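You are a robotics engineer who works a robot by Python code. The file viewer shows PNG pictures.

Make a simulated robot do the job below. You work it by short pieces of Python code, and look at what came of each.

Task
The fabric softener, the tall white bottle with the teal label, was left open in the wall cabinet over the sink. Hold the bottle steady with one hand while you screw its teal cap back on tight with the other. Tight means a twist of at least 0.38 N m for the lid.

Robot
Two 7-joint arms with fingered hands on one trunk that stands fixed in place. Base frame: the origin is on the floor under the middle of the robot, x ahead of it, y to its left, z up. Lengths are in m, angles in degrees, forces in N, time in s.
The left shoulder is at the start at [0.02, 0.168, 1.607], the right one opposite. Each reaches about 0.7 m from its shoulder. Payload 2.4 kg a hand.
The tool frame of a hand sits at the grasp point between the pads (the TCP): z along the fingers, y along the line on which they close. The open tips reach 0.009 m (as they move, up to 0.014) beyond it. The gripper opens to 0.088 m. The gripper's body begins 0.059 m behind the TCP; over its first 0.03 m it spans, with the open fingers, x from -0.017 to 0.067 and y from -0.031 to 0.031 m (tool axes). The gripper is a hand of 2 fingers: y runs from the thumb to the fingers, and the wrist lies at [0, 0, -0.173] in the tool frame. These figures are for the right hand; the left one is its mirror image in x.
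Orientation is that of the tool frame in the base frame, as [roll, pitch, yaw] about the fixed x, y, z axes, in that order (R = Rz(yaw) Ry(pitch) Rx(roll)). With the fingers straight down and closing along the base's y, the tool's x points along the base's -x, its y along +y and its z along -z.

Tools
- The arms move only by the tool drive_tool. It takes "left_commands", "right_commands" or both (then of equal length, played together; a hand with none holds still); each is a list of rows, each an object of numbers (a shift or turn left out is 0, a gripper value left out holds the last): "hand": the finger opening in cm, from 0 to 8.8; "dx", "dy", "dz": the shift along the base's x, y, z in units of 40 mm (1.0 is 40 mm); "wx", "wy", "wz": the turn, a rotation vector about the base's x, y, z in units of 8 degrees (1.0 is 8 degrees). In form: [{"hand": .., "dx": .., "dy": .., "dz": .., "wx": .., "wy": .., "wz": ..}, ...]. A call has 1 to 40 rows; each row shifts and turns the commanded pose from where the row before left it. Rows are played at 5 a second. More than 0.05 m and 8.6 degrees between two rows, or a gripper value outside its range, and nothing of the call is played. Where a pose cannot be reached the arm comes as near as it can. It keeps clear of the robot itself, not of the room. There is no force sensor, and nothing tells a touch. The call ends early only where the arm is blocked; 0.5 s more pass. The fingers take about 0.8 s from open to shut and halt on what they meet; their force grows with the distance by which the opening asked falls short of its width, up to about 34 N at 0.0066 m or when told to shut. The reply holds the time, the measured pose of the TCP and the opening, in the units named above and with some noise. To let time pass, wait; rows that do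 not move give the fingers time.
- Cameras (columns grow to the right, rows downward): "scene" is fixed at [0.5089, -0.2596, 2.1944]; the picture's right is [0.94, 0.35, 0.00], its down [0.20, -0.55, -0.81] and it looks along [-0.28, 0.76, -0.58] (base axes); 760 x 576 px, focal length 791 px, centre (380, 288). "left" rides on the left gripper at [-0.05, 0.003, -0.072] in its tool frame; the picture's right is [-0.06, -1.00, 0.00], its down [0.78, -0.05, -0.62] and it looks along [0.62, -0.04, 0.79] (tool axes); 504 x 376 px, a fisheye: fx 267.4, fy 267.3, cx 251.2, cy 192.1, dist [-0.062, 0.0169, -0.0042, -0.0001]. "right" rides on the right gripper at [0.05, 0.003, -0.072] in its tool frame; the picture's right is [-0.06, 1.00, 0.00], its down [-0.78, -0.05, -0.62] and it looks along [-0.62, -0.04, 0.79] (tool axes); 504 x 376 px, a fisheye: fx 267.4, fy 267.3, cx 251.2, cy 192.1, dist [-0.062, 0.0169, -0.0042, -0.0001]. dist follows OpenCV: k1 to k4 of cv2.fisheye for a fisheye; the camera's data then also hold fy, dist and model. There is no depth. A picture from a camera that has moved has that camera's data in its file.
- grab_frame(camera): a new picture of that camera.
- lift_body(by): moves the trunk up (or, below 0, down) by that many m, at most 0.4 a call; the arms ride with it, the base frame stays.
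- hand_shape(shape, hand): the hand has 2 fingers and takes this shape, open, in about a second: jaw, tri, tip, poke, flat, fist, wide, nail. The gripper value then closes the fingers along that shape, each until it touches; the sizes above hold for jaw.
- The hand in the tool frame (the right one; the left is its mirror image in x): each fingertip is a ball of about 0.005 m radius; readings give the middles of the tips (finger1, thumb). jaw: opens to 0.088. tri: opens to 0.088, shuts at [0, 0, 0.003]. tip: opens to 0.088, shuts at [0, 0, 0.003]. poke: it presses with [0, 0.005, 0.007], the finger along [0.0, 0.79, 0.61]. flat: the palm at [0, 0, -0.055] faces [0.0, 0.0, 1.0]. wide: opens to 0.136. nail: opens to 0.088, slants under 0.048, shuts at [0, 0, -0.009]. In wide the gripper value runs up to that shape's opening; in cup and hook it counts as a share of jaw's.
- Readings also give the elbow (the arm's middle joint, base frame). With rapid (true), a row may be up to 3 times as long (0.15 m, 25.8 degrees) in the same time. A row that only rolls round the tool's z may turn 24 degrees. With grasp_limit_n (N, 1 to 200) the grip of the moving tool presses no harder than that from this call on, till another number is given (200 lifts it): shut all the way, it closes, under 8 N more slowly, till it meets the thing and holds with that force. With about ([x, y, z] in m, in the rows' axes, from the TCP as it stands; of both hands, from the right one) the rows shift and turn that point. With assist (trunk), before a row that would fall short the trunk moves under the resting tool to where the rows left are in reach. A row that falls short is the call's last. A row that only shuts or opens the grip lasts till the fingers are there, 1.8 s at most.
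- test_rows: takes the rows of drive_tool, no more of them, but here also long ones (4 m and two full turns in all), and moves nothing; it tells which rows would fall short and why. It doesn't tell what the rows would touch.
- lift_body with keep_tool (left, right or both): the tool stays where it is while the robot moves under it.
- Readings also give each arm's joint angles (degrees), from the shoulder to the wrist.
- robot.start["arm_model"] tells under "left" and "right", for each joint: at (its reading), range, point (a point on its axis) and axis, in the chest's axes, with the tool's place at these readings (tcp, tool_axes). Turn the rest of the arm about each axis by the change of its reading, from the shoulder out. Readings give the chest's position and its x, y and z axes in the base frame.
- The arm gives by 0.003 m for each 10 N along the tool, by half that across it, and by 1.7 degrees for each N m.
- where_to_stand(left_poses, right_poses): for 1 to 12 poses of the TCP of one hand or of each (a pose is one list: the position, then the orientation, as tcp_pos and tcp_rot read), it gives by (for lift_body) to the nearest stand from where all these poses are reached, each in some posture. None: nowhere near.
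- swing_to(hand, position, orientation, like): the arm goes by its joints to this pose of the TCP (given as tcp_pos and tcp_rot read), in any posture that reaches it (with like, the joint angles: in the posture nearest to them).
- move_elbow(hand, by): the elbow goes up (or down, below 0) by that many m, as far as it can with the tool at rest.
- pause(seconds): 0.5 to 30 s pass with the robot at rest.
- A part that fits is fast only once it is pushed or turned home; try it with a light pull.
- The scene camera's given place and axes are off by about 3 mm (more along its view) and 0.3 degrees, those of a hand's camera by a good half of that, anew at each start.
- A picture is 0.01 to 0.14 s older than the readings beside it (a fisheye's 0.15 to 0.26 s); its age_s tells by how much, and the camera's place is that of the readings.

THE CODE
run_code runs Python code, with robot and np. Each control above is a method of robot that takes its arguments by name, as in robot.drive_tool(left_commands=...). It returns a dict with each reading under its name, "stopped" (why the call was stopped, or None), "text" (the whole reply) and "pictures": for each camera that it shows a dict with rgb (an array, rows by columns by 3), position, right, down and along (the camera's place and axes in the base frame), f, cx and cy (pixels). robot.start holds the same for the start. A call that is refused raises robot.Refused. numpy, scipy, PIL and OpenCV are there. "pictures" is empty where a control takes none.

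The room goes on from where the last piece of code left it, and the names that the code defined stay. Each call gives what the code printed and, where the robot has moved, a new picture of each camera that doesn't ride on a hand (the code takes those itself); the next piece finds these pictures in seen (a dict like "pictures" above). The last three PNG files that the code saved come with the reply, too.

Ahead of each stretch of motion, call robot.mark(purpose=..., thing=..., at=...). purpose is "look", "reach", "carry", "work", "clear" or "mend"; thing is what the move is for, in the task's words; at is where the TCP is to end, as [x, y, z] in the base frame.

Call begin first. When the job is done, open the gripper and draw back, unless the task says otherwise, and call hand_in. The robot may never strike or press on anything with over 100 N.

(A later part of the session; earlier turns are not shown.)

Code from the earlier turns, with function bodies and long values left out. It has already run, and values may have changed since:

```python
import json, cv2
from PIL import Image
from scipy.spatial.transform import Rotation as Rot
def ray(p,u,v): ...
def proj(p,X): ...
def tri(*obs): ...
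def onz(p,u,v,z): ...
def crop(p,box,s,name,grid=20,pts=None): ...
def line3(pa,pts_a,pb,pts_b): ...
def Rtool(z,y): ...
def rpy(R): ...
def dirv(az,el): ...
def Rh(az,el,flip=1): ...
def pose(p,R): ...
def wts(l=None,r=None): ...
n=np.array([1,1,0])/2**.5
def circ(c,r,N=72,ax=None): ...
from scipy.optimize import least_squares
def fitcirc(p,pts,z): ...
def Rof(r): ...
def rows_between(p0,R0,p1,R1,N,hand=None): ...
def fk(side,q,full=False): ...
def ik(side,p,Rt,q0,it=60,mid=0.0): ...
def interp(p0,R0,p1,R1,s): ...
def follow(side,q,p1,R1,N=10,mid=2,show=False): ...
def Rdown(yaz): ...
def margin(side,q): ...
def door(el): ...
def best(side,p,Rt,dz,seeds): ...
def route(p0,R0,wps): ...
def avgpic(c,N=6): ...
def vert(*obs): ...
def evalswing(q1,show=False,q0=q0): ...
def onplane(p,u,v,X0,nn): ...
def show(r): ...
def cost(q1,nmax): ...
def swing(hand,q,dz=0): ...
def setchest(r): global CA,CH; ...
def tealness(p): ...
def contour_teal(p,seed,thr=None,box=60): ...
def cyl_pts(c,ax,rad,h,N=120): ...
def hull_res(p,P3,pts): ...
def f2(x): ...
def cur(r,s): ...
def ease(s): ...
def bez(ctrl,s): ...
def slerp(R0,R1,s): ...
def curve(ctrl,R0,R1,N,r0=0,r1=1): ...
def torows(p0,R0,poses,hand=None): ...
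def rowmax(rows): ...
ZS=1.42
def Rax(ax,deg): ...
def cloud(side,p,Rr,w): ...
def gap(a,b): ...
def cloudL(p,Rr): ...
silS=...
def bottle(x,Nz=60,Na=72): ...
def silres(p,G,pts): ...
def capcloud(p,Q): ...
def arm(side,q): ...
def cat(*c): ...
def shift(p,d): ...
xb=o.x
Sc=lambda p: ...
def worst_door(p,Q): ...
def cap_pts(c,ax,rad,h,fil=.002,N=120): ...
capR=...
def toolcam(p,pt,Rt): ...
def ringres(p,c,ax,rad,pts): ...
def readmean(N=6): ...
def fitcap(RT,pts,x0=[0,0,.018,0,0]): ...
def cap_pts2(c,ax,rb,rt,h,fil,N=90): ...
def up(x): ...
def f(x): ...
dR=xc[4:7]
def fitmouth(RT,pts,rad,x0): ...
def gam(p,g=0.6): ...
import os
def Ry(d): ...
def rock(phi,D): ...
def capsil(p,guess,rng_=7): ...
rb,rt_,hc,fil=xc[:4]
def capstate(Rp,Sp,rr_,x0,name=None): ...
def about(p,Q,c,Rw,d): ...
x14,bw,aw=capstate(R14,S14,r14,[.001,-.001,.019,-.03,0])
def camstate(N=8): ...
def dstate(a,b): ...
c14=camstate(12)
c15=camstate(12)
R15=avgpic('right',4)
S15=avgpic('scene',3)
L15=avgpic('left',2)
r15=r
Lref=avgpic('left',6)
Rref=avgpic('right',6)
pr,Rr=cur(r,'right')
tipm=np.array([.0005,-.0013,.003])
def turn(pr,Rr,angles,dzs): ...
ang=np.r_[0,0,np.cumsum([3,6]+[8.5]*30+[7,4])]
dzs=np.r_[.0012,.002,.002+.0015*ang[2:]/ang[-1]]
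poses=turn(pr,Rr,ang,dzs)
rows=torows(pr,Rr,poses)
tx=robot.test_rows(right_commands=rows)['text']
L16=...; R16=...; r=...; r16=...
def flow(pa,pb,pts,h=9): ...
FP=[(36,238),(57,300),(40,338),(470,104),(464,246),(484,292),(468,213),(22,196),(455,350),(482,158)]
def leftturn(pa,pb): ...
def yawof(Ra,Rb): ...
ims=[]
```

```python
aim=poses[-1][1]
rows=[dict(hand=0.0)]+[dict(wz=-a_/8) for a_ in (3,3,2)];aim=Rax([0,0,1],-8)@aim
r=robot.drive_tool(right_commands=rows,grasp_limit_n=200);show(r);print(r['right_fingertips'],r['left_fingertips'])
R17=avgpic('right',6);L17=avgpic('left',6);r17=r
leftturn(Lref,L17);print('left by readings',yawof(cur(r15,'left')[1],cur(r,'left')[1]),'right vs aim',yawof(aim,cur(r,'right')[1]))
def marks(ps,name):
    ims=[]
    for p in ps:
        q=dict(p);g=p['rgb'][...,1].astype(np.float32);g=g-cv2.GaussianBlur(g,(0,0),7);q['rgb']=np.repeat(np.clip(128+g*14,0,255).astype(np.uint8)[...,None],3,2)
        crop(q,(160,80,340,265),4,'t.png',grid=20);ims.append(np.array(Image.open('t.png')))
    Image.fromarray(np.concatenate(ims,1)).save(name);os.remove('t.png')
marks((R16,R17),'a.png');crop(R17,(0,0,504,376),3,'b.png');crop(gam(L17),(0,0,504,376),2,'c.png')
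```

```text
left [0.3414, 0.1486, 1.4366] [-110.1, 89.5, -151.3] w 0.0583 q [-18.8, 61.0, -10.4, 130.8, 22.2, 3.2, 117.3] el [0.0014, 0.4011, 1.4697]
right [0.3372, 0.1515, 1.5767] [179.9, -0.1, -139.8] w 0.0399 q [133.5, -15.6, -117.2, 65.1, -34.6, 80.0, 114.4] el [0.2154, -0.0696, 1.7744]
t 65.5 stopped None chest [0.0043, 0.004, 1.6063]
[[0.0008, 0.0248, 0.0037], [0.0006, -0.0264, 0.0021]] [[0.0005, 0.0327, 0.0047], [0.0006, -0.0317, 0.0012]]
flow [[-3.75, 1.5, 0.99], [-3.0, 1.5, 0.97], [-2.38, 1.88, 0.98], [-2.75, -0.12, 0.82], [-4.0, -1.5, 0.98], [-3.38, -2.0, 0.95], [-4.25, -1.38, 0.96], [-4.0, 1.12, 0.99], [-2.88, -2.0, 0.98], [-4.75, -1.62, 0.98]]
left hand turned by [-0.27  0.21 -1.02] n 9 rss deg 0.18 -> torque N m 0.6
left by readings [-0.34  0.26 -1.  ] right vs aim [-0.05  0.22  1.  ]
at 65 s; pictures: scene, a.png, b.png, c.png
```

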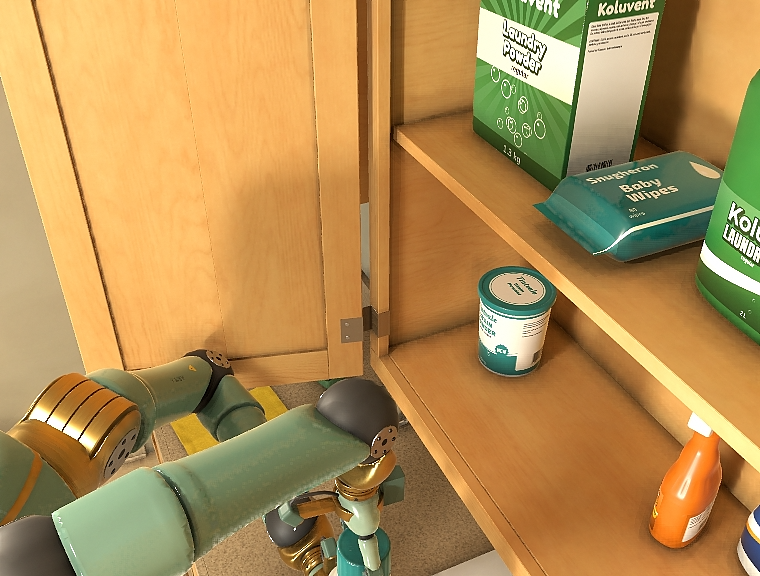

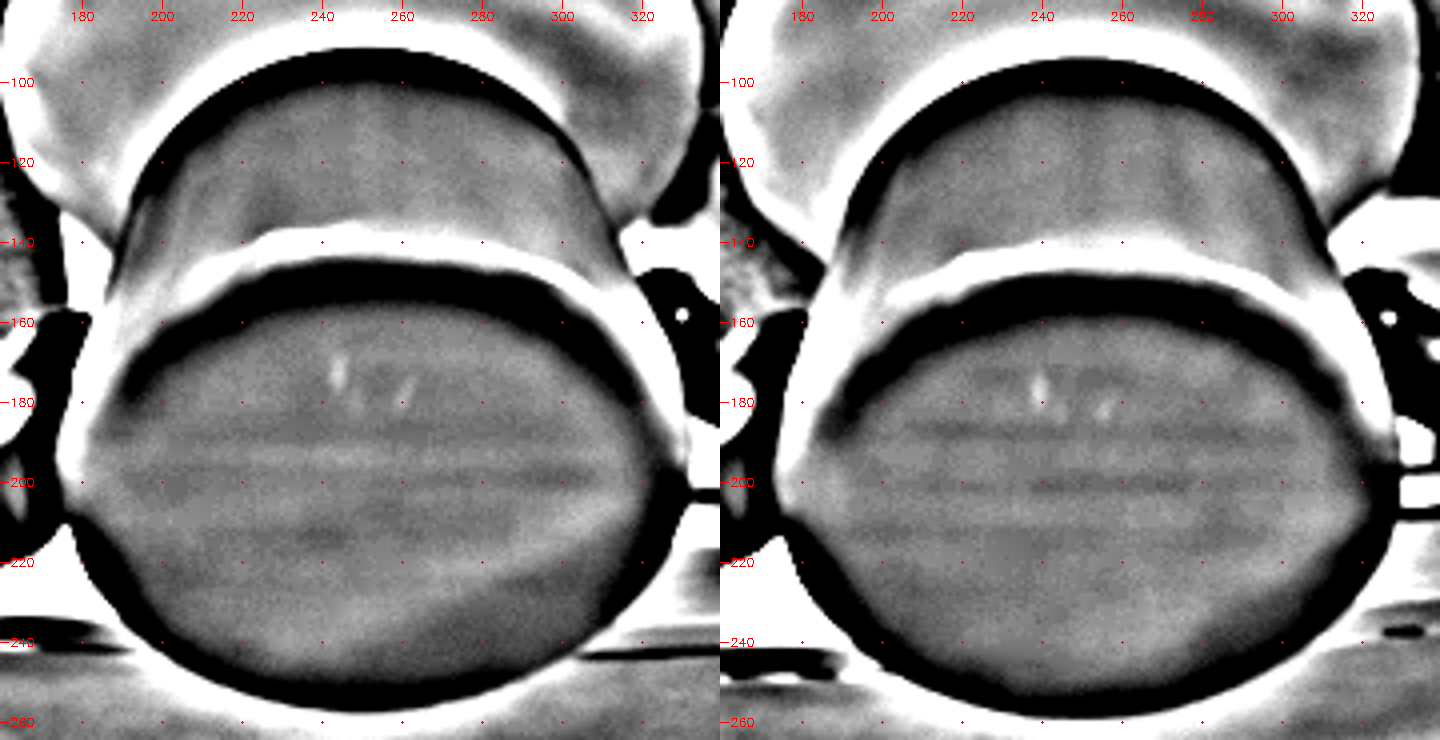

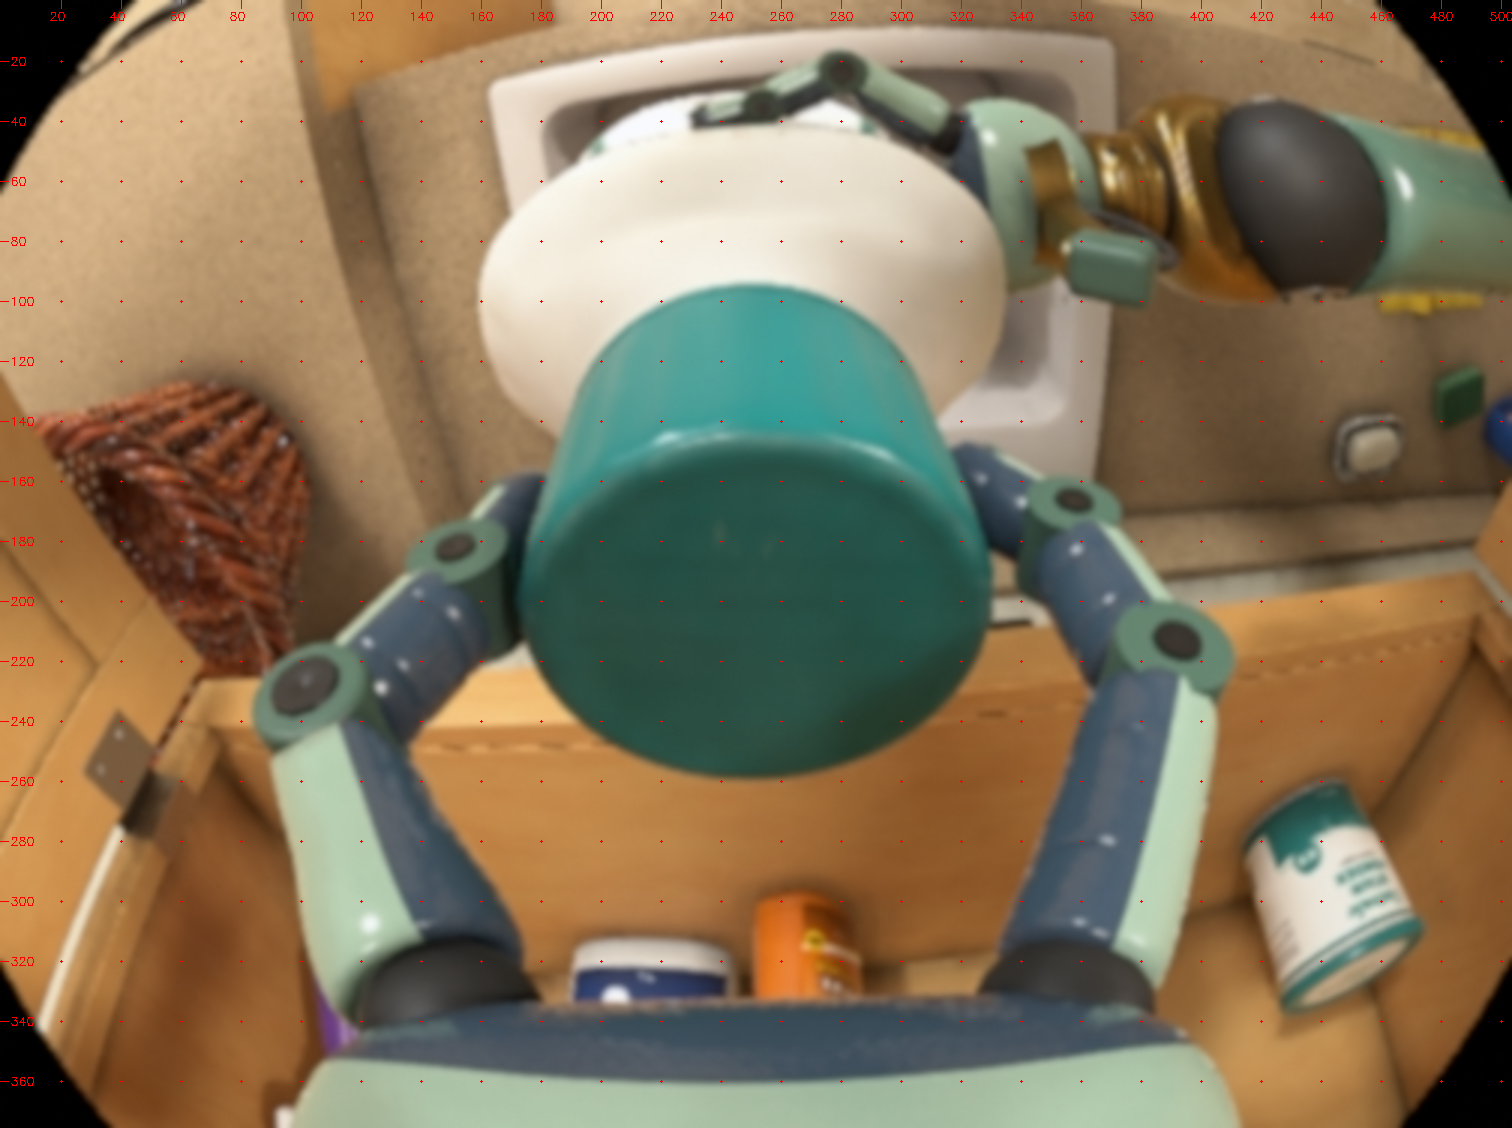

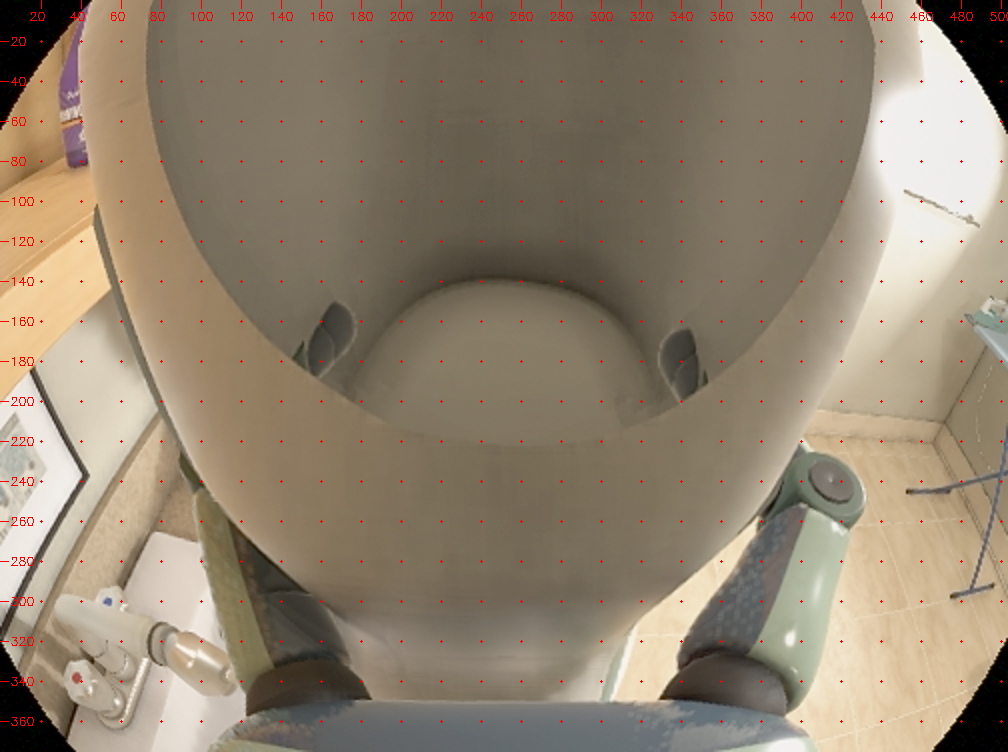

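```python
pr,Rr=cur(r,'right');park=np.array([.275,.02,1.675])
poses=curve([pr,pr+[0,0,.075],pr+[-.01,-.03,.10],park],Rr,Rr,12)
rows=[dict(hand=8.0)]+torows(pr,Rr,poses);print(rowmax(rows),[p.round(3) for p,_ in poses[:6]])
tx=robot.test_rows(right_commands=rows)['text'];print(tx)
if 'every row is in reach' in tx:
    robot.mark(purpose='clear',thing='teal cap',at=[float(x) for x in park])
    r=robot.drive_tool(right_commands=rows);show(r);print(r['right_fingertips'],r['left_fingertips'])
    R18=avgpic('right',5);L18=avgpic('left',5);S18=avgpic('scene',4);r18=r
    leftturn(Lref,L18);leftturn(L17,L18)
    crop(R18,(0,0,504,376),3,'a.png');crop(S18,(290,470,420,576),8,'b.png',grid=10);crop(gam(L18),(0,0,504,376),2,'c.png')
```

```text
(np.float64(0.0224), np.float64(0.0)) [array([0.337, 0.151, 1.587]), array([0.337, 0.15 , 1.6  ]), array([0.336, 0.148, 1.615]), array([0.334, 0.143, 1.63 ]), array([0.331, 0.135, 1.643]), array([0.326, 0.124, 1.655])]
every row is in reach
right fingertips at the last pose, as now bent (base frame): [[0.261, 0.038, 1.672], [0.293, -0.001, 1.674]]
left [0.342, 0.149, 1.4363] [-156.5, 89.9, 163.4] w 0.0578 q [-19.4, 59.8, -9.6, 131.0, 21.7, 2.3, 116.7] el [-0.0014, 0.398, 1.4644]
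right [0.2772, 0.0202, 1.676] [-180.0, -0.1, -140.9] w 0.0797 q [152.0, 13.1, -113.1, 93.5, -30.8, 87.0, 116.3] el [0.1567, -0.2041, 1.8384]
t 69.7 stopped None chest [0.004, 0.0017, 1.6063]
[[0.0, 0.0457, 0.0029], [-0.0003, -0.0443, 0.0023]] [[0.0005, 0.0327, 0.0047], [0.0006, -0.0317, 0.0012]]
flow [[-0.12, 0.25, 1.0], [-0.12, 0.25, 0.98], [-0.12, 0.38, 0.99], [-0.12, 0.0, 0.99], [0.0, 0.0, 1.0], [0.0, 0.0, 1.0], [0.0, 0.0, 0.99], [0.0, 0.75, 1.0], [0.0, 0.0, 0.99], [0.0, 0.0, 0.99]]
left hand turned by [-0.02 -0.06 -0.04] n 10 rss deg 0.1 -> torque N m 0.02
flow [[3.5, -1.12, 0.99], [2.88, -1.12, 0.97], [2.25, -1.62, 0.98], [2.75, 0.12, 0.91], [4.0, 1.62, 0.98], [3.5, 2.0, 0.95], [4.12, 1.38, 0.96], [4.0, -0.38, 1.0], [2.88, 2.0, 0.97], [4.38, 1.38, 0.97]]
left hand turned by [ 0.26 -0.28  0.9 ] n 10 rss deg 0.43 -> torque N m -0.53
at 70 s; pictures: scene, a.png, b.png, c.png
```

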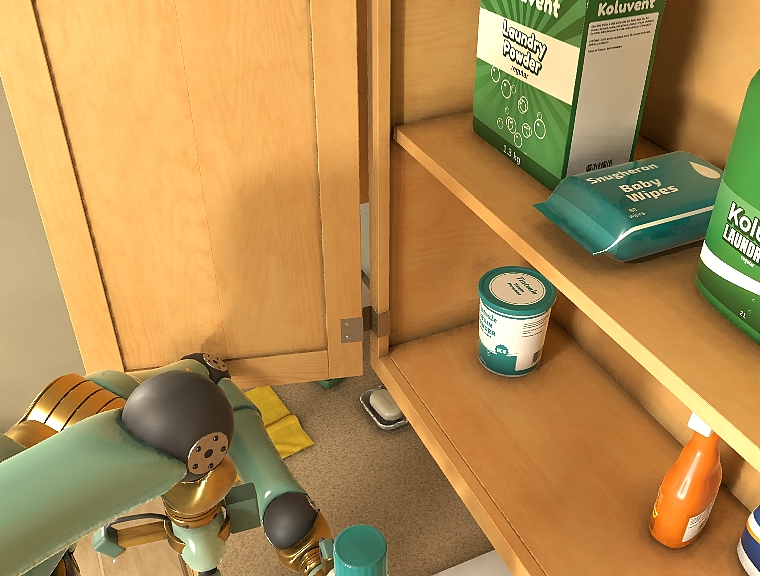

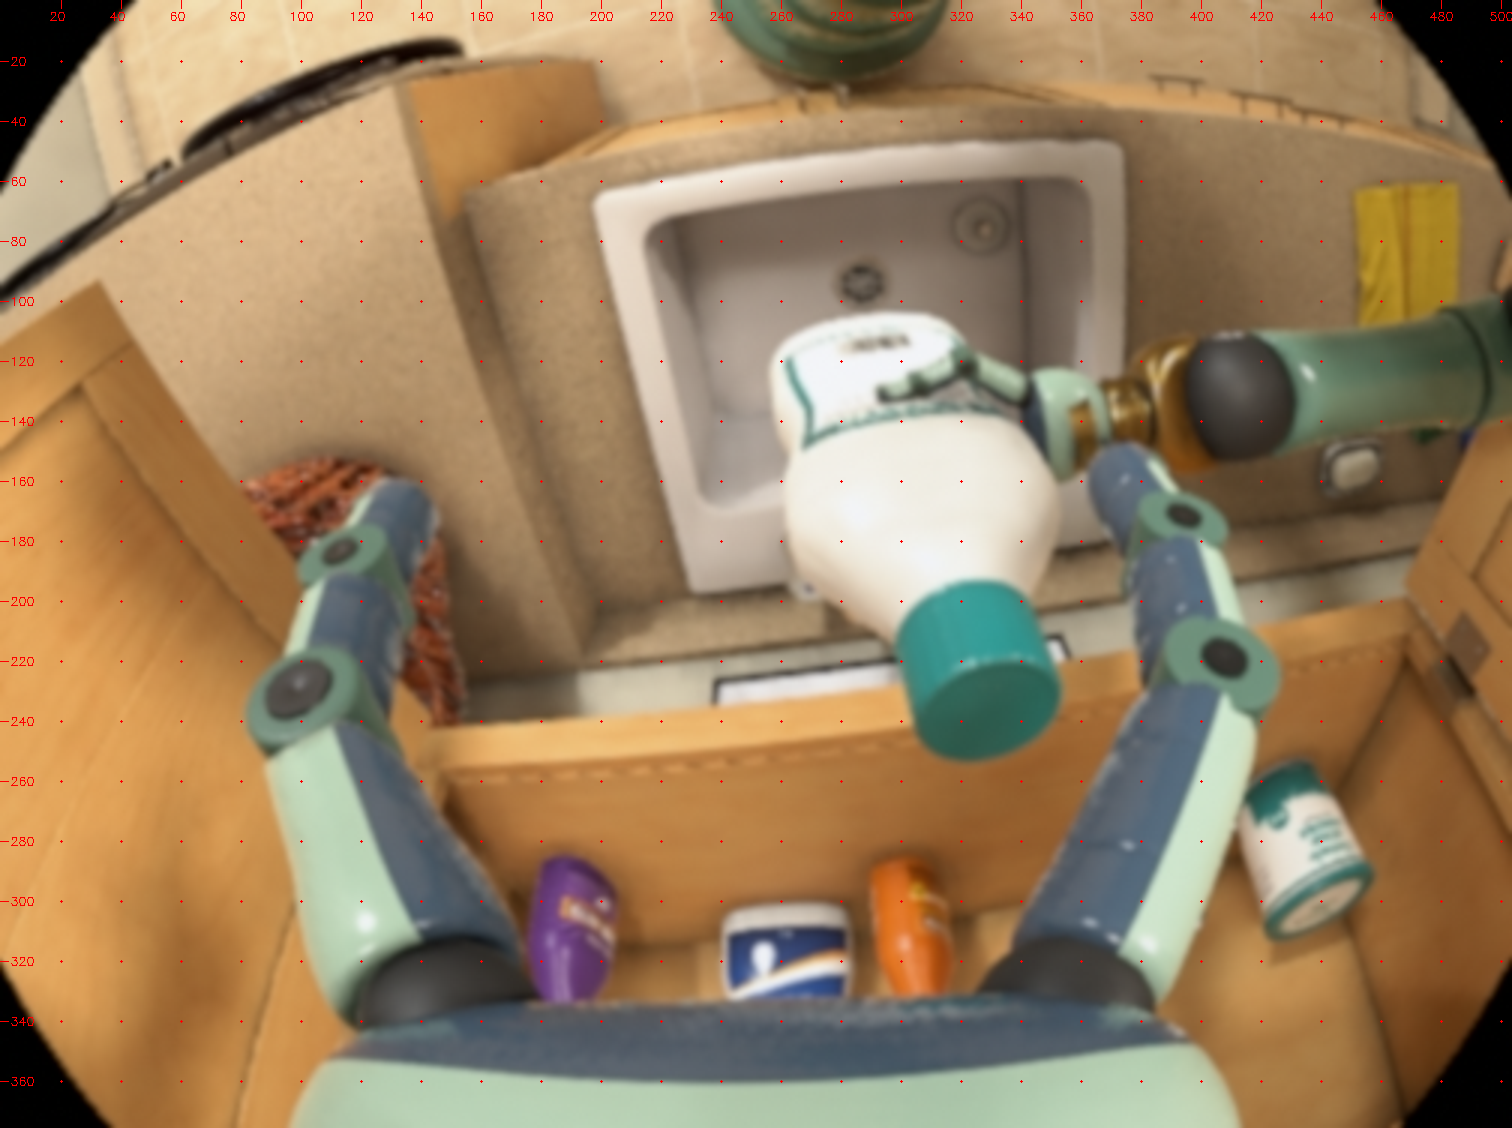

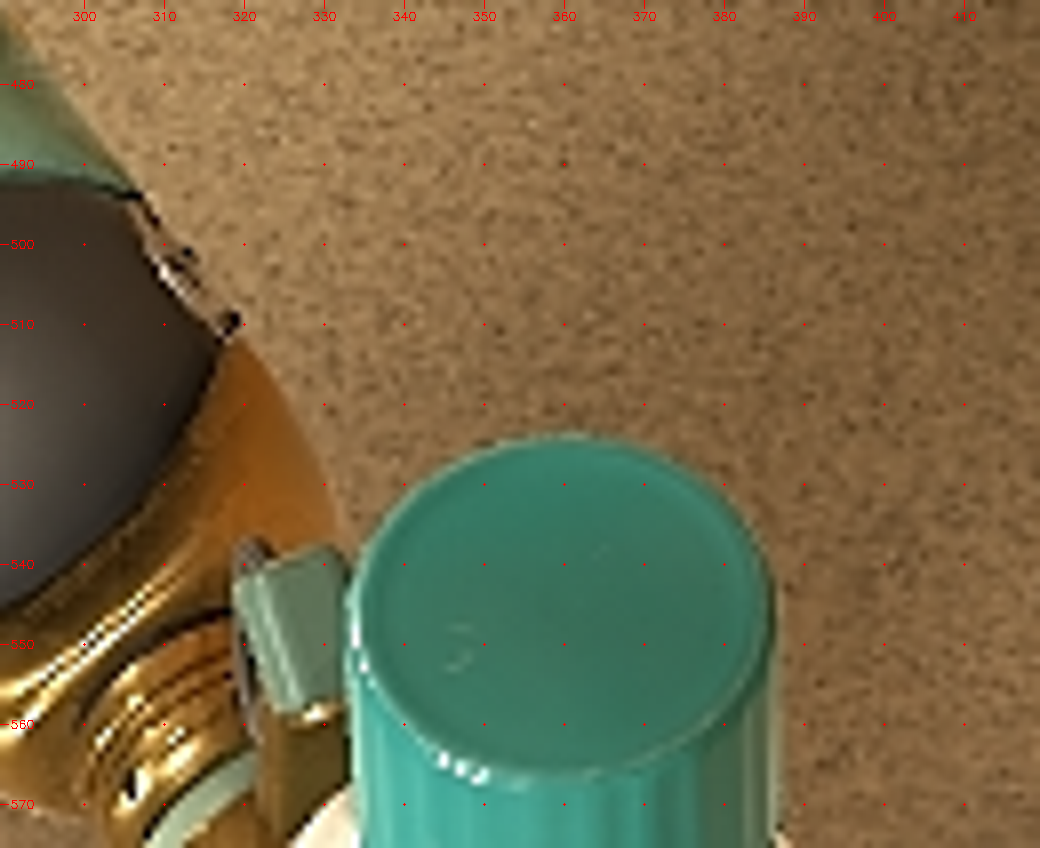

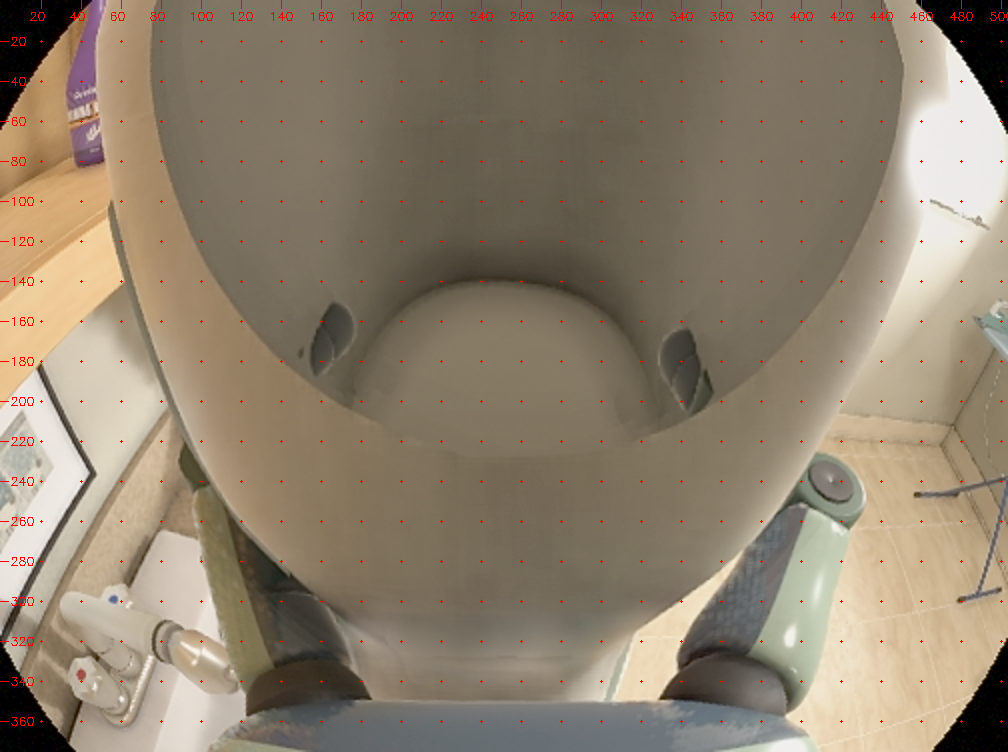

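```python
x18,bw,aw=capstate(R18,S18,r18,np.r_[(np.array([.338,.149,1.559])-cur(r18,'right')[0])@cur(r18,'right')[1],0,0])
pl,Rl=cur(r18,'left');print('cap bottom in left tool',(bw-pl)@Rl,'axis',aw@Rl)
Rc=shift(R18,cur(r18,'right')[1]@dR)
crop(R18,(245,90,375,265),7,'a.png',grid=10)
```

```text
cap bottom [-0.1307  0.0639  0.1209] tilt in tool [1.4 1.2] world bottom [0.3381 0.1521 1.5549] axis [-0.0318  0.002   0.9995] res 0.4 70 40
cap bottom in left tool [-0.1186 -0.0002 -0.0051] axis [-0.9994 -0.0196 -0.0272]
at 70 s; pictures: a.png
```

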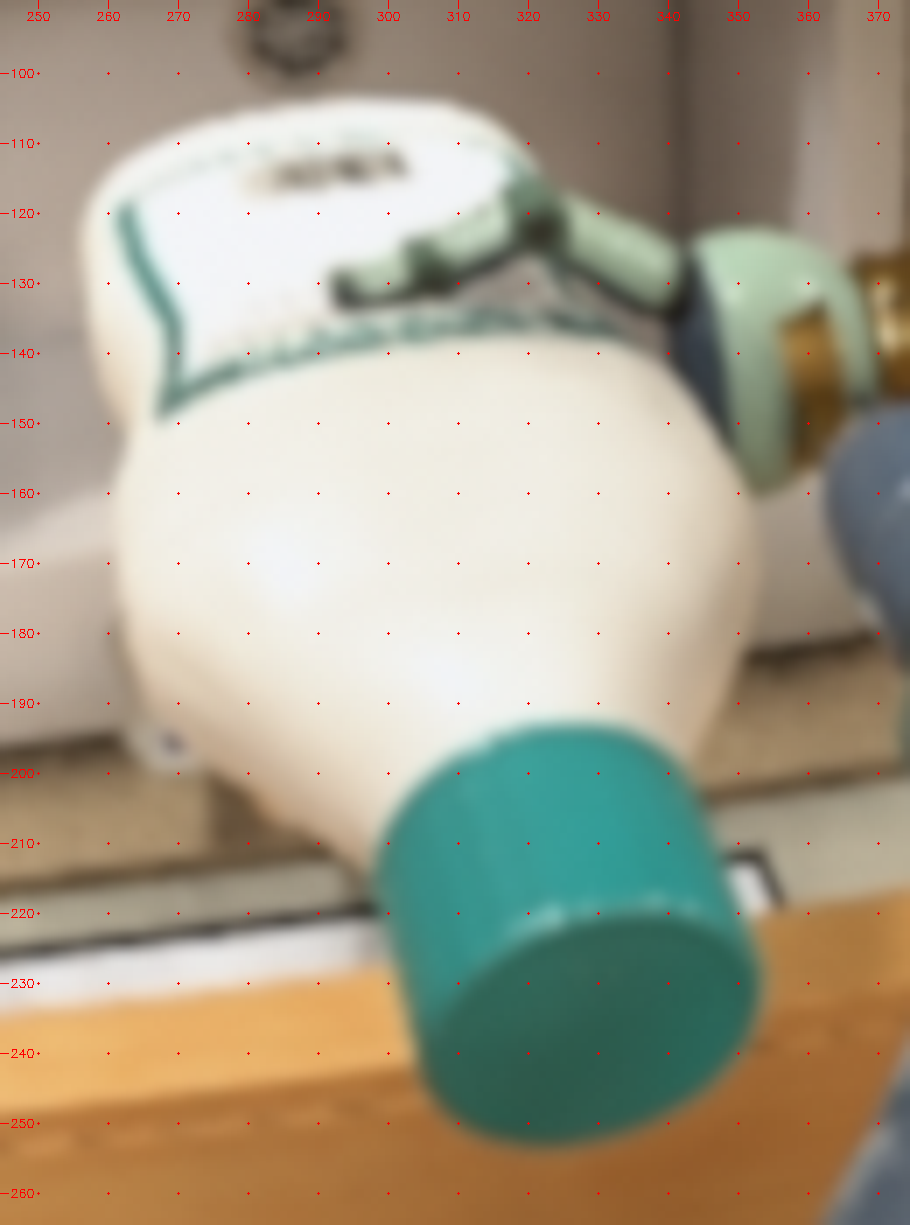

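```python
sil18=np.array([(321,112),(316,107),(308,104),(296,103.3),(280,105.5),(268,109.5),(259.5,115),(256.3,123),(257,135),(259,144),(262.5,152),(261,162),(261.3,175),(264,187),(271,196),(282,205),(294,212.5),(343,198),(348,188),(352.5,176),(353,166),(349,156),(343,146)])
Gb=bottle(np.r_[0,0,0,0,xb[4:]],Nz=100)
def place(x): return Gb@(Rot.from_rotvec([x[3],x[4],0])*Rot.from_rotvec([0,0,x[5]])).as_matrix().T+x[:3]
def f(x):
    G=place(x);a=Rot.from_rotvec([x[3],x[4],0]).apply([0,0,1]);top=x[:3]+a*xb[4];d=top-bw
    g=(x[:3]+a*((pl[2]-x[2])/a[2])-pl)@Rl
    return np.r_[silres(Rc,G,sil18),d[:2]/.001,(d[2]-.002)/.004,g[1]/.001,(x[5]-np.radians(-43))/.05]
o=least_squares(f,[.338,.15,1.32,0,0,np.radians(-43)],x_scale=[.001]*3+[.01]*3,loss='soft_l1');xp=o.x
aB=Rot.from_rotvec([xp[3],xp[4],0]).apply([0,0,1]);baseT=(xp[:3]-pl)@Rl;aT=aB@Rl
print(xp[:3],np.degrees(xp[3:]),np.abs(o.fun).mean(),'base in left tool',baseT,'axis',aT,'rim above cap bottom',(xp[:3]+aB*xb[4]-bw)[2])
crop(R18,(245,90,375,265),7,'a.png',grid=10,pts=proj(Rc,place(xp)[::12].reshape(-1,3)))
```

```text
[0.3423 0.1416 1.3293] [ -2.4589  -1.2221 -41.4822] 1.6848580710830992 base in left tool [ 0.1069 -0.0054  0.0052] axis [-0.9988  0.0184 -0.0455] rim above cap bottom 0.012453997797984506
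at 70 s; pictures: a.png
```

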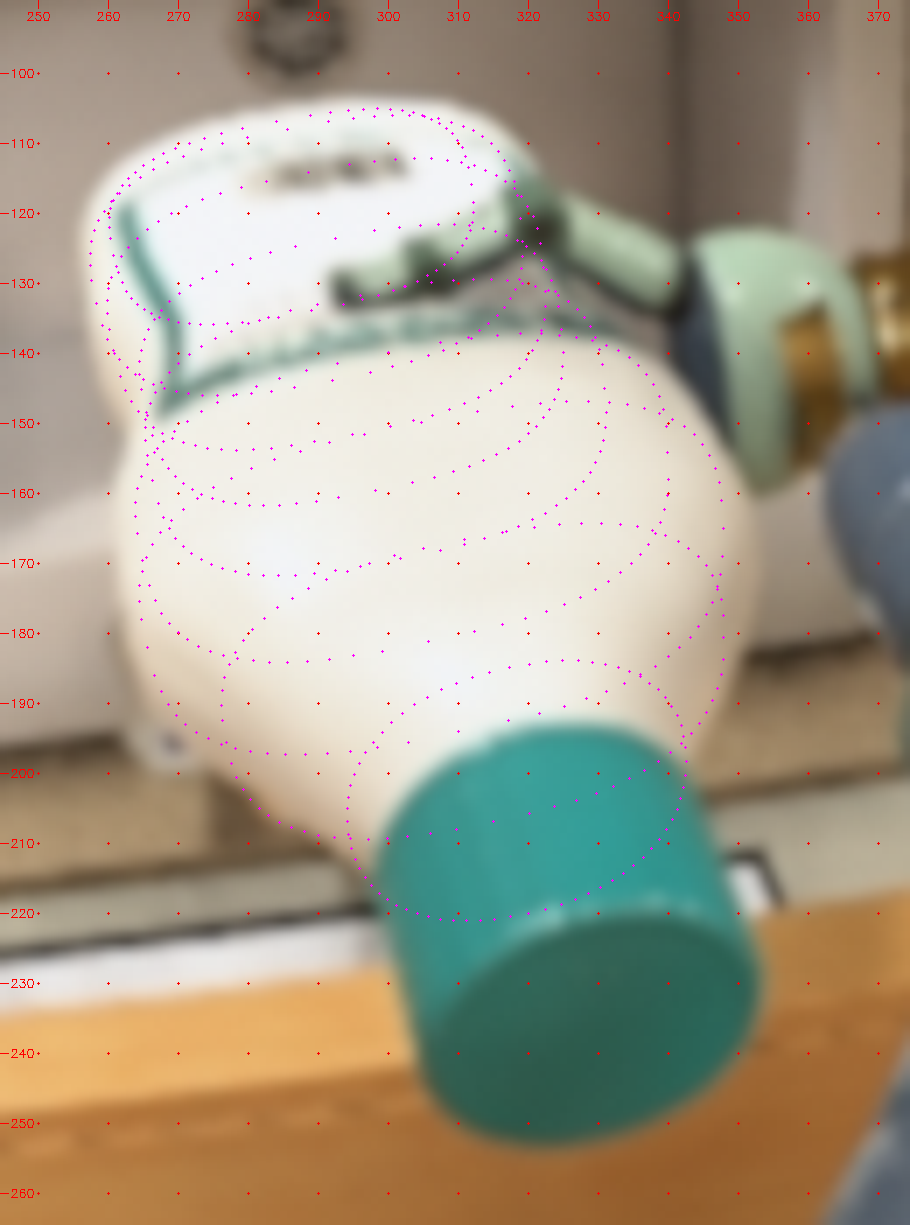

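```python
def place(x): return (Gb*[x[6],1,1])@(Rot.from_rotvec([x[3],x[4],0])*Rot.from_rotvec([0,0,x[5]])).as_matrix().T+x[:3]
o=least_squares(f,[.338,.15,1.32,0,0,np.radians(-43),1.05],x_scale=[.001]*3+[.01]*4,loss='soft_l1');xp=o.x
aB=Rot.from_rotvec([xp[3],xp[4],0]).apply([0,0,1]);baseT=(xp[:3]-pl)@Rl;aT=aB@Rl
print(xp[:3],np.degrees(xp[3:6]),xp[6],np.abs(o.fun).mean(),'base in left tool',baseT,'axis',aT,'rim above cap bottom',(xp[:3]+aB*xb[4]-bw)[2])
G0=(place(xp)[::10,::3].reshape(-1,3)-pl)@Rl;G0=np.r_[G0,(cap_pts2(bw,aw,rb,rt_,hc,fil,N=12)-pl)@Rl]
RE=Rh(84,-1.5);endp=np.array([.4215,.4695,1.5335]);print('base at the end',endp+RE@baseT,'axis',RE@aT)
N=30
posesL=curve([pl,pl+[.11,.035,-.02],endp+[-.005,-.28,.06],endp+[-.012,-.13,.028],endp+[-.002,-.015,.022],endp],Rl,RE,N,0,.84)
ql=np.array(r['left_joint angles'])
for a in posesL:
    ql,e1,el=ik('left',*a,ql,it=10,mid=2);Gw=a[0]+G0@a[1].T
    up_=np.maximum(.565-Gw@n,1.765-Gw[:,2]).min()
    print(a[0].round(3),'shelf',np.maximum(.549-Gw@n,Gw[:,2]-ZS).min().round(3),'upper',up_.round(3),'right',round(gap(cat(cloud('left',*a,.06),(Gw,np.zeros(len(Gw)))),cloud('right',*cur(r,'right'),.08)),3),ql.round(),round(door(el),3),round(worst_door(*a),3))
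rl=torows(pl,Rl,posesL);print(rowmax(rl));print(robot.test_rows(left_commands=rl)['text'])
```

```text
[0.3426 0.1475 1.3215] [ -1.1743  -1.0035 -43.6086] 1.10636648486405 0.4852845071126507 base in left tool [ 0.1148 -0.0007  0.0016] axis [-0.9996  0.0037 -0.0282] rim above cap bottom 0.004810463340242821
base at the end [0.422  0.468  1.4187] axis [-0.0039 -0.0016  1.    ]
[0.35  0.152 1.435] shelf 0.161 upper 0.188 right 0.136 [-17.  58. -10. 129.  23.   1. 115.] 0.07 0.064
[0.359 0.155 1.435] shelf 0.151 upper 0.179 right 0.143 [-16.  54.  -9. 129.  23.  -3. 113.] 0.077 0.068
[0.369 0.158 1.436] shelf 0.141 upper 0.174 right 0.15 [-15.  50.  -8. 129.  23.  -7. 111.] 0.088 0.073
[0.378 0.162 1.439] shelf 0.13 upper 0.171 right 0.156 [-14.  45.  -7. 129.  22. -12. 109.] 0.102 0.078
[0.387 0.167 1.444] shelf 0.118 upper 0.166 right 0.163 [-12.  39.  -5. 130.  20. -18. 107.] 0.12 0.083
[0.395 0.172 1.452] shelf 0.106 upper 0.159 right 0.168 [-10.  32.  -3. 131.  17. -24. 106.] 0.143 0.089
[0.402 0.179 1.461] shelf 0.094 upper 0.15 right 0.174 [ -8.  26.  -1. 132.  13. -30. 105.] 0.168 0.096
[0.408 0.186 1.471] shelf 0.083 upper 0.139 right 0.179 [ -6.  19.  -0. 134.   7. -36. 104.] 0.196 0.103
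[0.412 0.195 1.483] shelf 0.071 upper 0.128 right 0.184 [ -3.  14.   1. 135.   1. -42. 103.] 0.224 0.111
[0.415 0.206 1.495] shelf 0.059 upper 0.116 right 0.181 [ -0.   9.   1. 136.  -5. -47. 103.] 0.25 0.12
[0.417 0.218 1.506] shelf 0.047 upper 0.104 right 0.167 [  3.   4.   2. 136. -12. -51. 103.] 0.274 0.128
[0.418 0.232 1.517] shelf 0.035 upper 0.093 right 0.156 [  6.   1.   2. 136. -19. -54. 103.] 0.295 0.135
[0.419 0.248 1.528] shelf 0.023 upper 0.083 right 0.147 [  9.  -1.   3. 135. -26. -57. 104.] 0.311 0.141
[0.419 0.266 1.536] shelf 0.017 upper 0.074 right 0.141 [ 12.  -2.   3. 133. -33. -60. 106.] 0.323 0.145
[0.418 0.284 1.543] shelf 0.009 upper 0.067 right 0.14 [ 16.  -2.   4. 131. -39. -62. 108.] 0.332 0.147
[0.418 0.304 1.548] shelf 0.014 upper 0.062 right 0.142 [ 18.  -2.   6. 129. -44. -63. 110.] 0.337 0.149
[0.417 0.324 1.552] shelf 0.017 upper 0.059 right 0.149 [ 21.  -2.   7. 125. -49. -64. 112.] 0.341 0.149
[0.417 0.345 1.554] shelf 0.019 upper 0.057 right 0.159 [ 24.  -1.   9. 122. -54. -65. 115.] 0.343 0.15
[0.417 0.364 1.555] shelf 0.02 upper 0.056 right 0.172 [ 26.  -0.  10. 118. -58. -66. 118.] 0.343 0.15
[0.417 0.383 1.554] shelf 0.019 upper 0.056 right 0.186 [ 28.   1.  12. 113. -62. -67. 121.] 0.343 0.152
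[0.417 0.4   1.553] shelf 0.018 upper 0.057 right 0.202 [ 30.   2.  13. 109. -66. -67. 124.] 0.343 0.154
[0.418 0.416 1.551] shelf 0.016 upper 0.059 right 0.217 [ 33.   3.  14. 104. -70. -68. 128.] 0.342 0.156
[0.419 0.429 1.549] shelf 0.014 upper 0.061 right 0.231 [ 34.   4.  16. 100. -73. -69. 131.] 0.341 0.16
[0.419 0.441 1.547] shelf 0.012 upper 0.064 right 0.245 [ 36.   5.  16.  96. -75. -69. 134.] 0.339 0.163
[0.42  0.45  1.544] shelf 0.009 upper 0.066 right 0.256 [ 37.   6.  17.  93. -77. -70. 136.] 0.338 0.166
[0.42  0.457 1.542] shelf 0.007 upper 0.069 right 0.263 [ 38.   7.  18.  91. -77. -69. 137.] 0.336 0.165
[0.421 0.462 1.539] shelf 0.004 upper 0.071 right 0.268 [ 38.   7.  18.  91. -77. -68. 137.] 0.334 0.164
[0.421 0.466 1.537] shelf 0.002 upper 0.073 right 0.272 [ 38.   7.  19.  90. -77. -68. 138.] 0.333 0.163
[0.421 0.468 1.535] shelf 0.0 upper 0.075 right 0.275 [ 38.   7.  19.  90. -77. -67. 138.] 0.332 0.162
[0.422 0.47  1.534] shelf -0.001 upper 0.077 right 0.277 [ 38.   7.  20.  89. -77. -67. 139.] 0.332 0.162
(np.float64(0.0206), np.float64(6.4))
every row is in reach
left fingertips at the last pose, as now bent (base frame): [[0.387, 0.477, 1.533], [0.45, 0.467, 1.533]]
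at 70 s; pictures: scene
```

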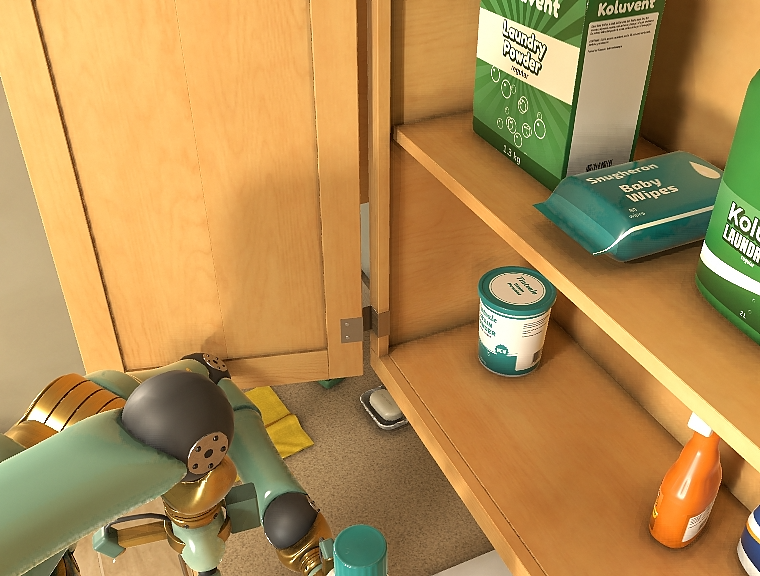

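```python
RE=Rh(85,-1.3);endp=np.array([.4212,.4700,1.535])
N=28
posesL=curve([pl,pl+[.11,.035,-.02],endp+[-.005,-.30,.09],endp+[-.012,-.13,.035],endp+[-.001,-.008,.030],endp+[0,0,.010]],Rl,RE,N,0,.86)
posesL+=[(endp+[0,0,d_],RE) for d_ in (.005,.002,0)]
print([float(np.maximum(.549-(a[0]+G0@a[1].T)@n,(a[0]+G0@a[1].T)[:,2]-ZS).min().round(3)) for a in posesL])
print(min(np.maximum(.565-(a[0]+G0@a[1].T)@n,1.765-(a[0]+G0@a[1].T)[:,2]).min() for a in posesL))
rl=torows(pl,Rl,posesL);print(rowmax(rl));tx=robot.test_rows(left_commands=rl)['text'];print(tx)
if 'every row is in reach' in tx:
    robot.mark(purpose='carry',thing='fabric softener bottle',at=[float(x) for x in endp])
    r=robot.drive_tool(left_commands=rl);show(r);print(r['left_fingertips'])
    S19=avgpic('scene',4);L19=avgpic('left',3);R19=avgpic('right',4);r19=r
    crop(S19,(450,250,590,490),6,'a.png',grid=10,pts=silS);crop(gam(L19),(0,0,504,376),2,'b.png');crop(R19,(280,200,504,376),5,'c.png')
```

```text
[0.16, 0.15, 0.139, 0.127, 0.115, 0.103, 0.091, 0.08, 0.068, 0.055, 0.042, 0.029, 0.021, 0.023, 0.028, 0.031, 0.032, 0.032, 0.03, 0.028, 0.026, 0.023, 0.021, 0.018, 0.016, 0.013, 0.012, 0.01, 0.005, 0.002, -0.0]
0.04327906802685311
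(np.float64(0.0231), np.float64(6.74))
every row is in reach
left fingertips at the last pose, as now bent (base frame): [[0.386, 0.477, 1.535], [0.45, 0.468, 1.535]]
left [0.4197, 0.4702, 1.5353] [175.1, 88.7, -100.0] w 0.0571 q [35.7, 11.8, 14.3, 90.7, -73.4, -73.1, 139.5] el [0.1963, 0.2315, 1.4083]
right [0.277, 0.0199, 1.6761] [-180.0, -0.1, -140.9] w 0.0797 q [152.2, 13.3, -113.0, 94.1, -30.7, 86.7, 116.6] el [0.154, -0.2077, 1.8384]
t 76.8 stopped None chest [0.0059, 0.0036, 1.6079]
[[-0.0005, 0.0317, 0.0054], [0.0006, -0.0317, 0.0012]]
at 77 s; pictures: scene, a.png, b.png, c.png
```

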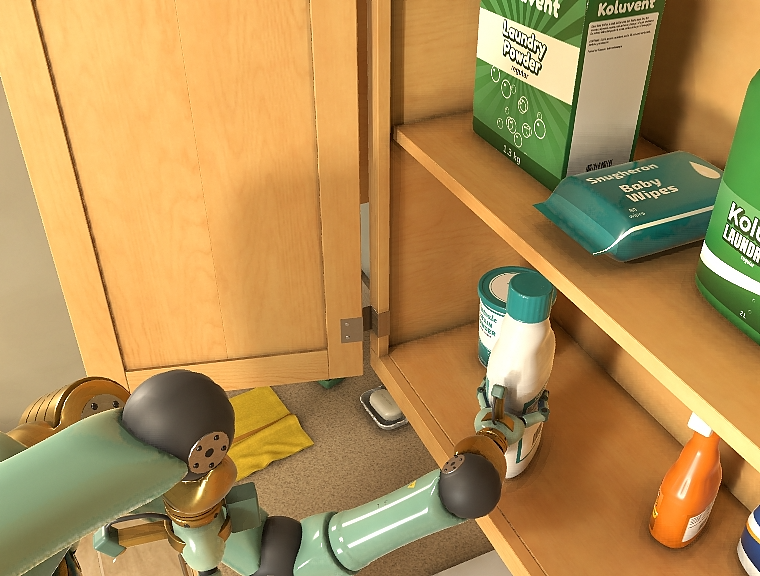

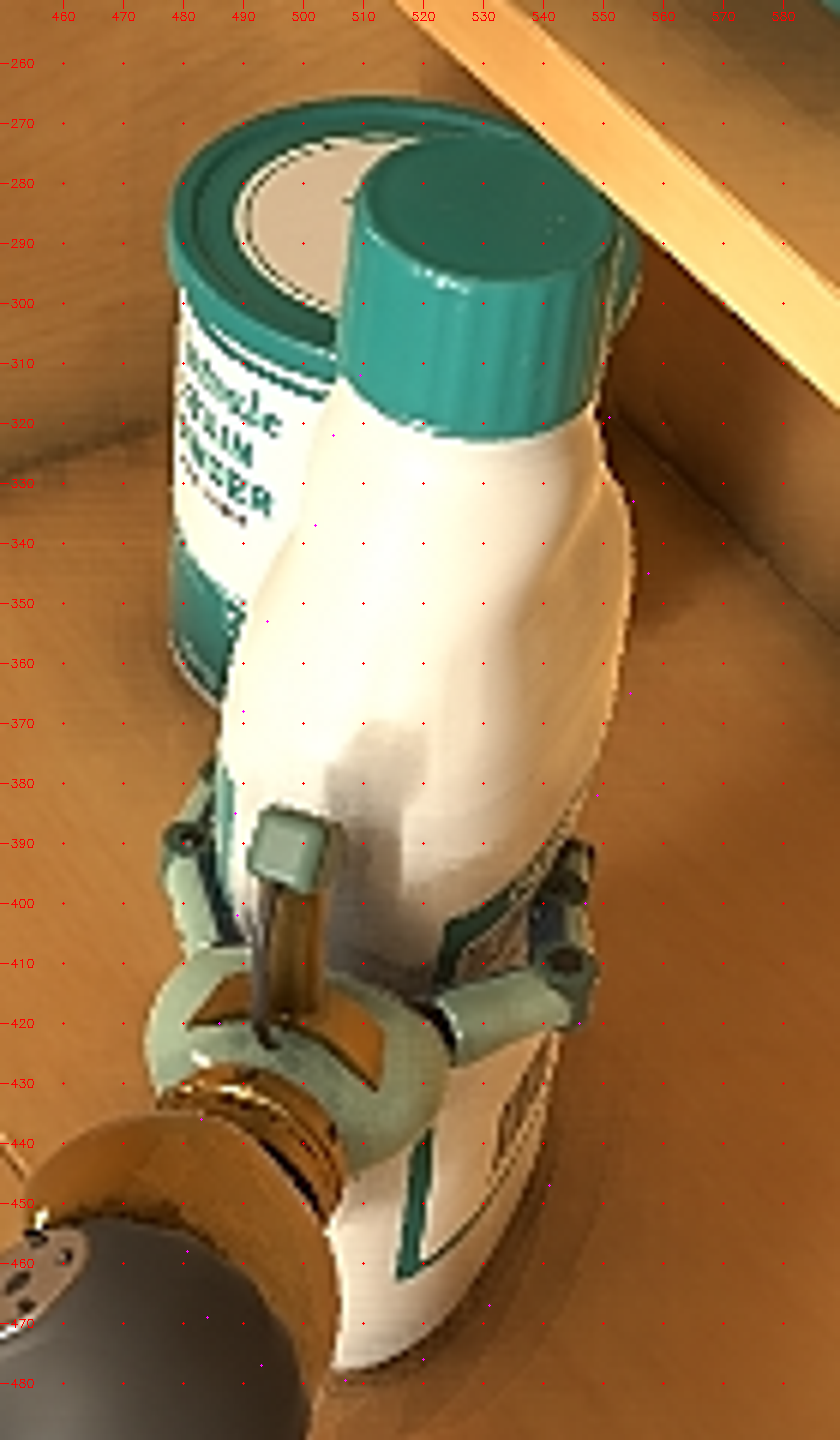

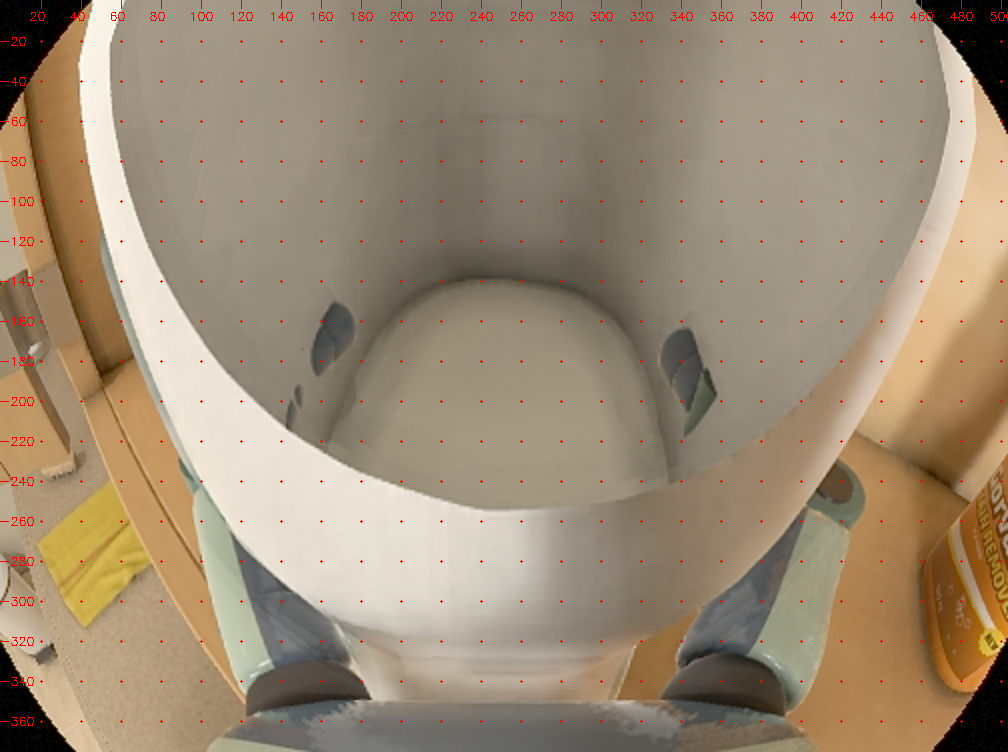

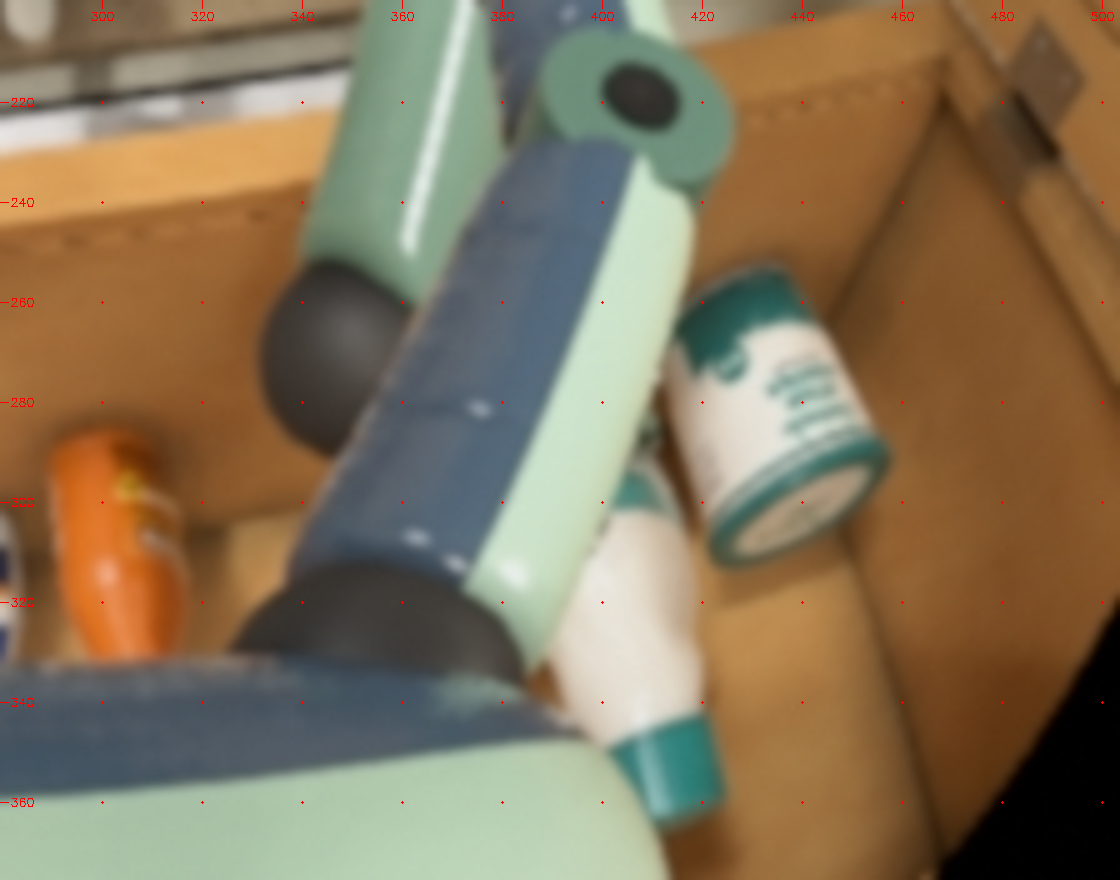

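```python
r=robot.drive_tool(left_commands=[dict(dz=-.002/.04,dx=.0005/.04),dict(dz=-.002/.04,dx=.0005/.04),dict(dz=-.001/.04)]);show(r);print(r['left_fingertips'])
S20=avgpic('scene',4);L20=avgpic('left',3);r20=r
print('label corner, cap edge, hand camera move px',flow(S19,S20,[(517,459),(527,318),(497,392),(525,290)],h=7).round(2))
ims=[]
for p in (S19,S20):
    crop(p,(460,260,580,490),5,'t.png',grid=10,pts=silS);ims.append(np.array(Image.open('t.png')))
Image.fromarray(np.concatenate(ims,1)).save('a.png');os.remove('t.png')
Image.fromarray(np.concatenate([L19['rgb'],L20['rgb']],1)).resize((1512,564)).save('b.png')
```

```text
left [0.4197, 0.4706, 1.5311] [173.8, 88.7, -101.2] w 0.0571 q [35.3, 11.6, 14.3, 90.2, -73.8, -73.0, 140.4] el [0.1933, 0.2259, 1.4066]
right [0.2771, 0.02, 1.6761] [-180.0, -0.1, -140.9] w 0.0797 q [152.2, 13.3, -113.0, 94.1, -30.7, 86.7, 116.6] el [0.154, -0.2077, 1.8384]
t 77.6 stopped None chest [0.0059, 0.0036, 1.6079]
[[-0.0005, 0.0317, 0.0054], [0.0006, -0.0317, 0.0012]]
label corner, cap edge, hand camera move px [[-0.12  2.62  0.97]
 [-1.62  3.12  0.97]
 [-0.12  3.25  0.97]
 [-1.25  3.12  0.94]]
at 78 s; pictures: scene, a.png, b.png
```

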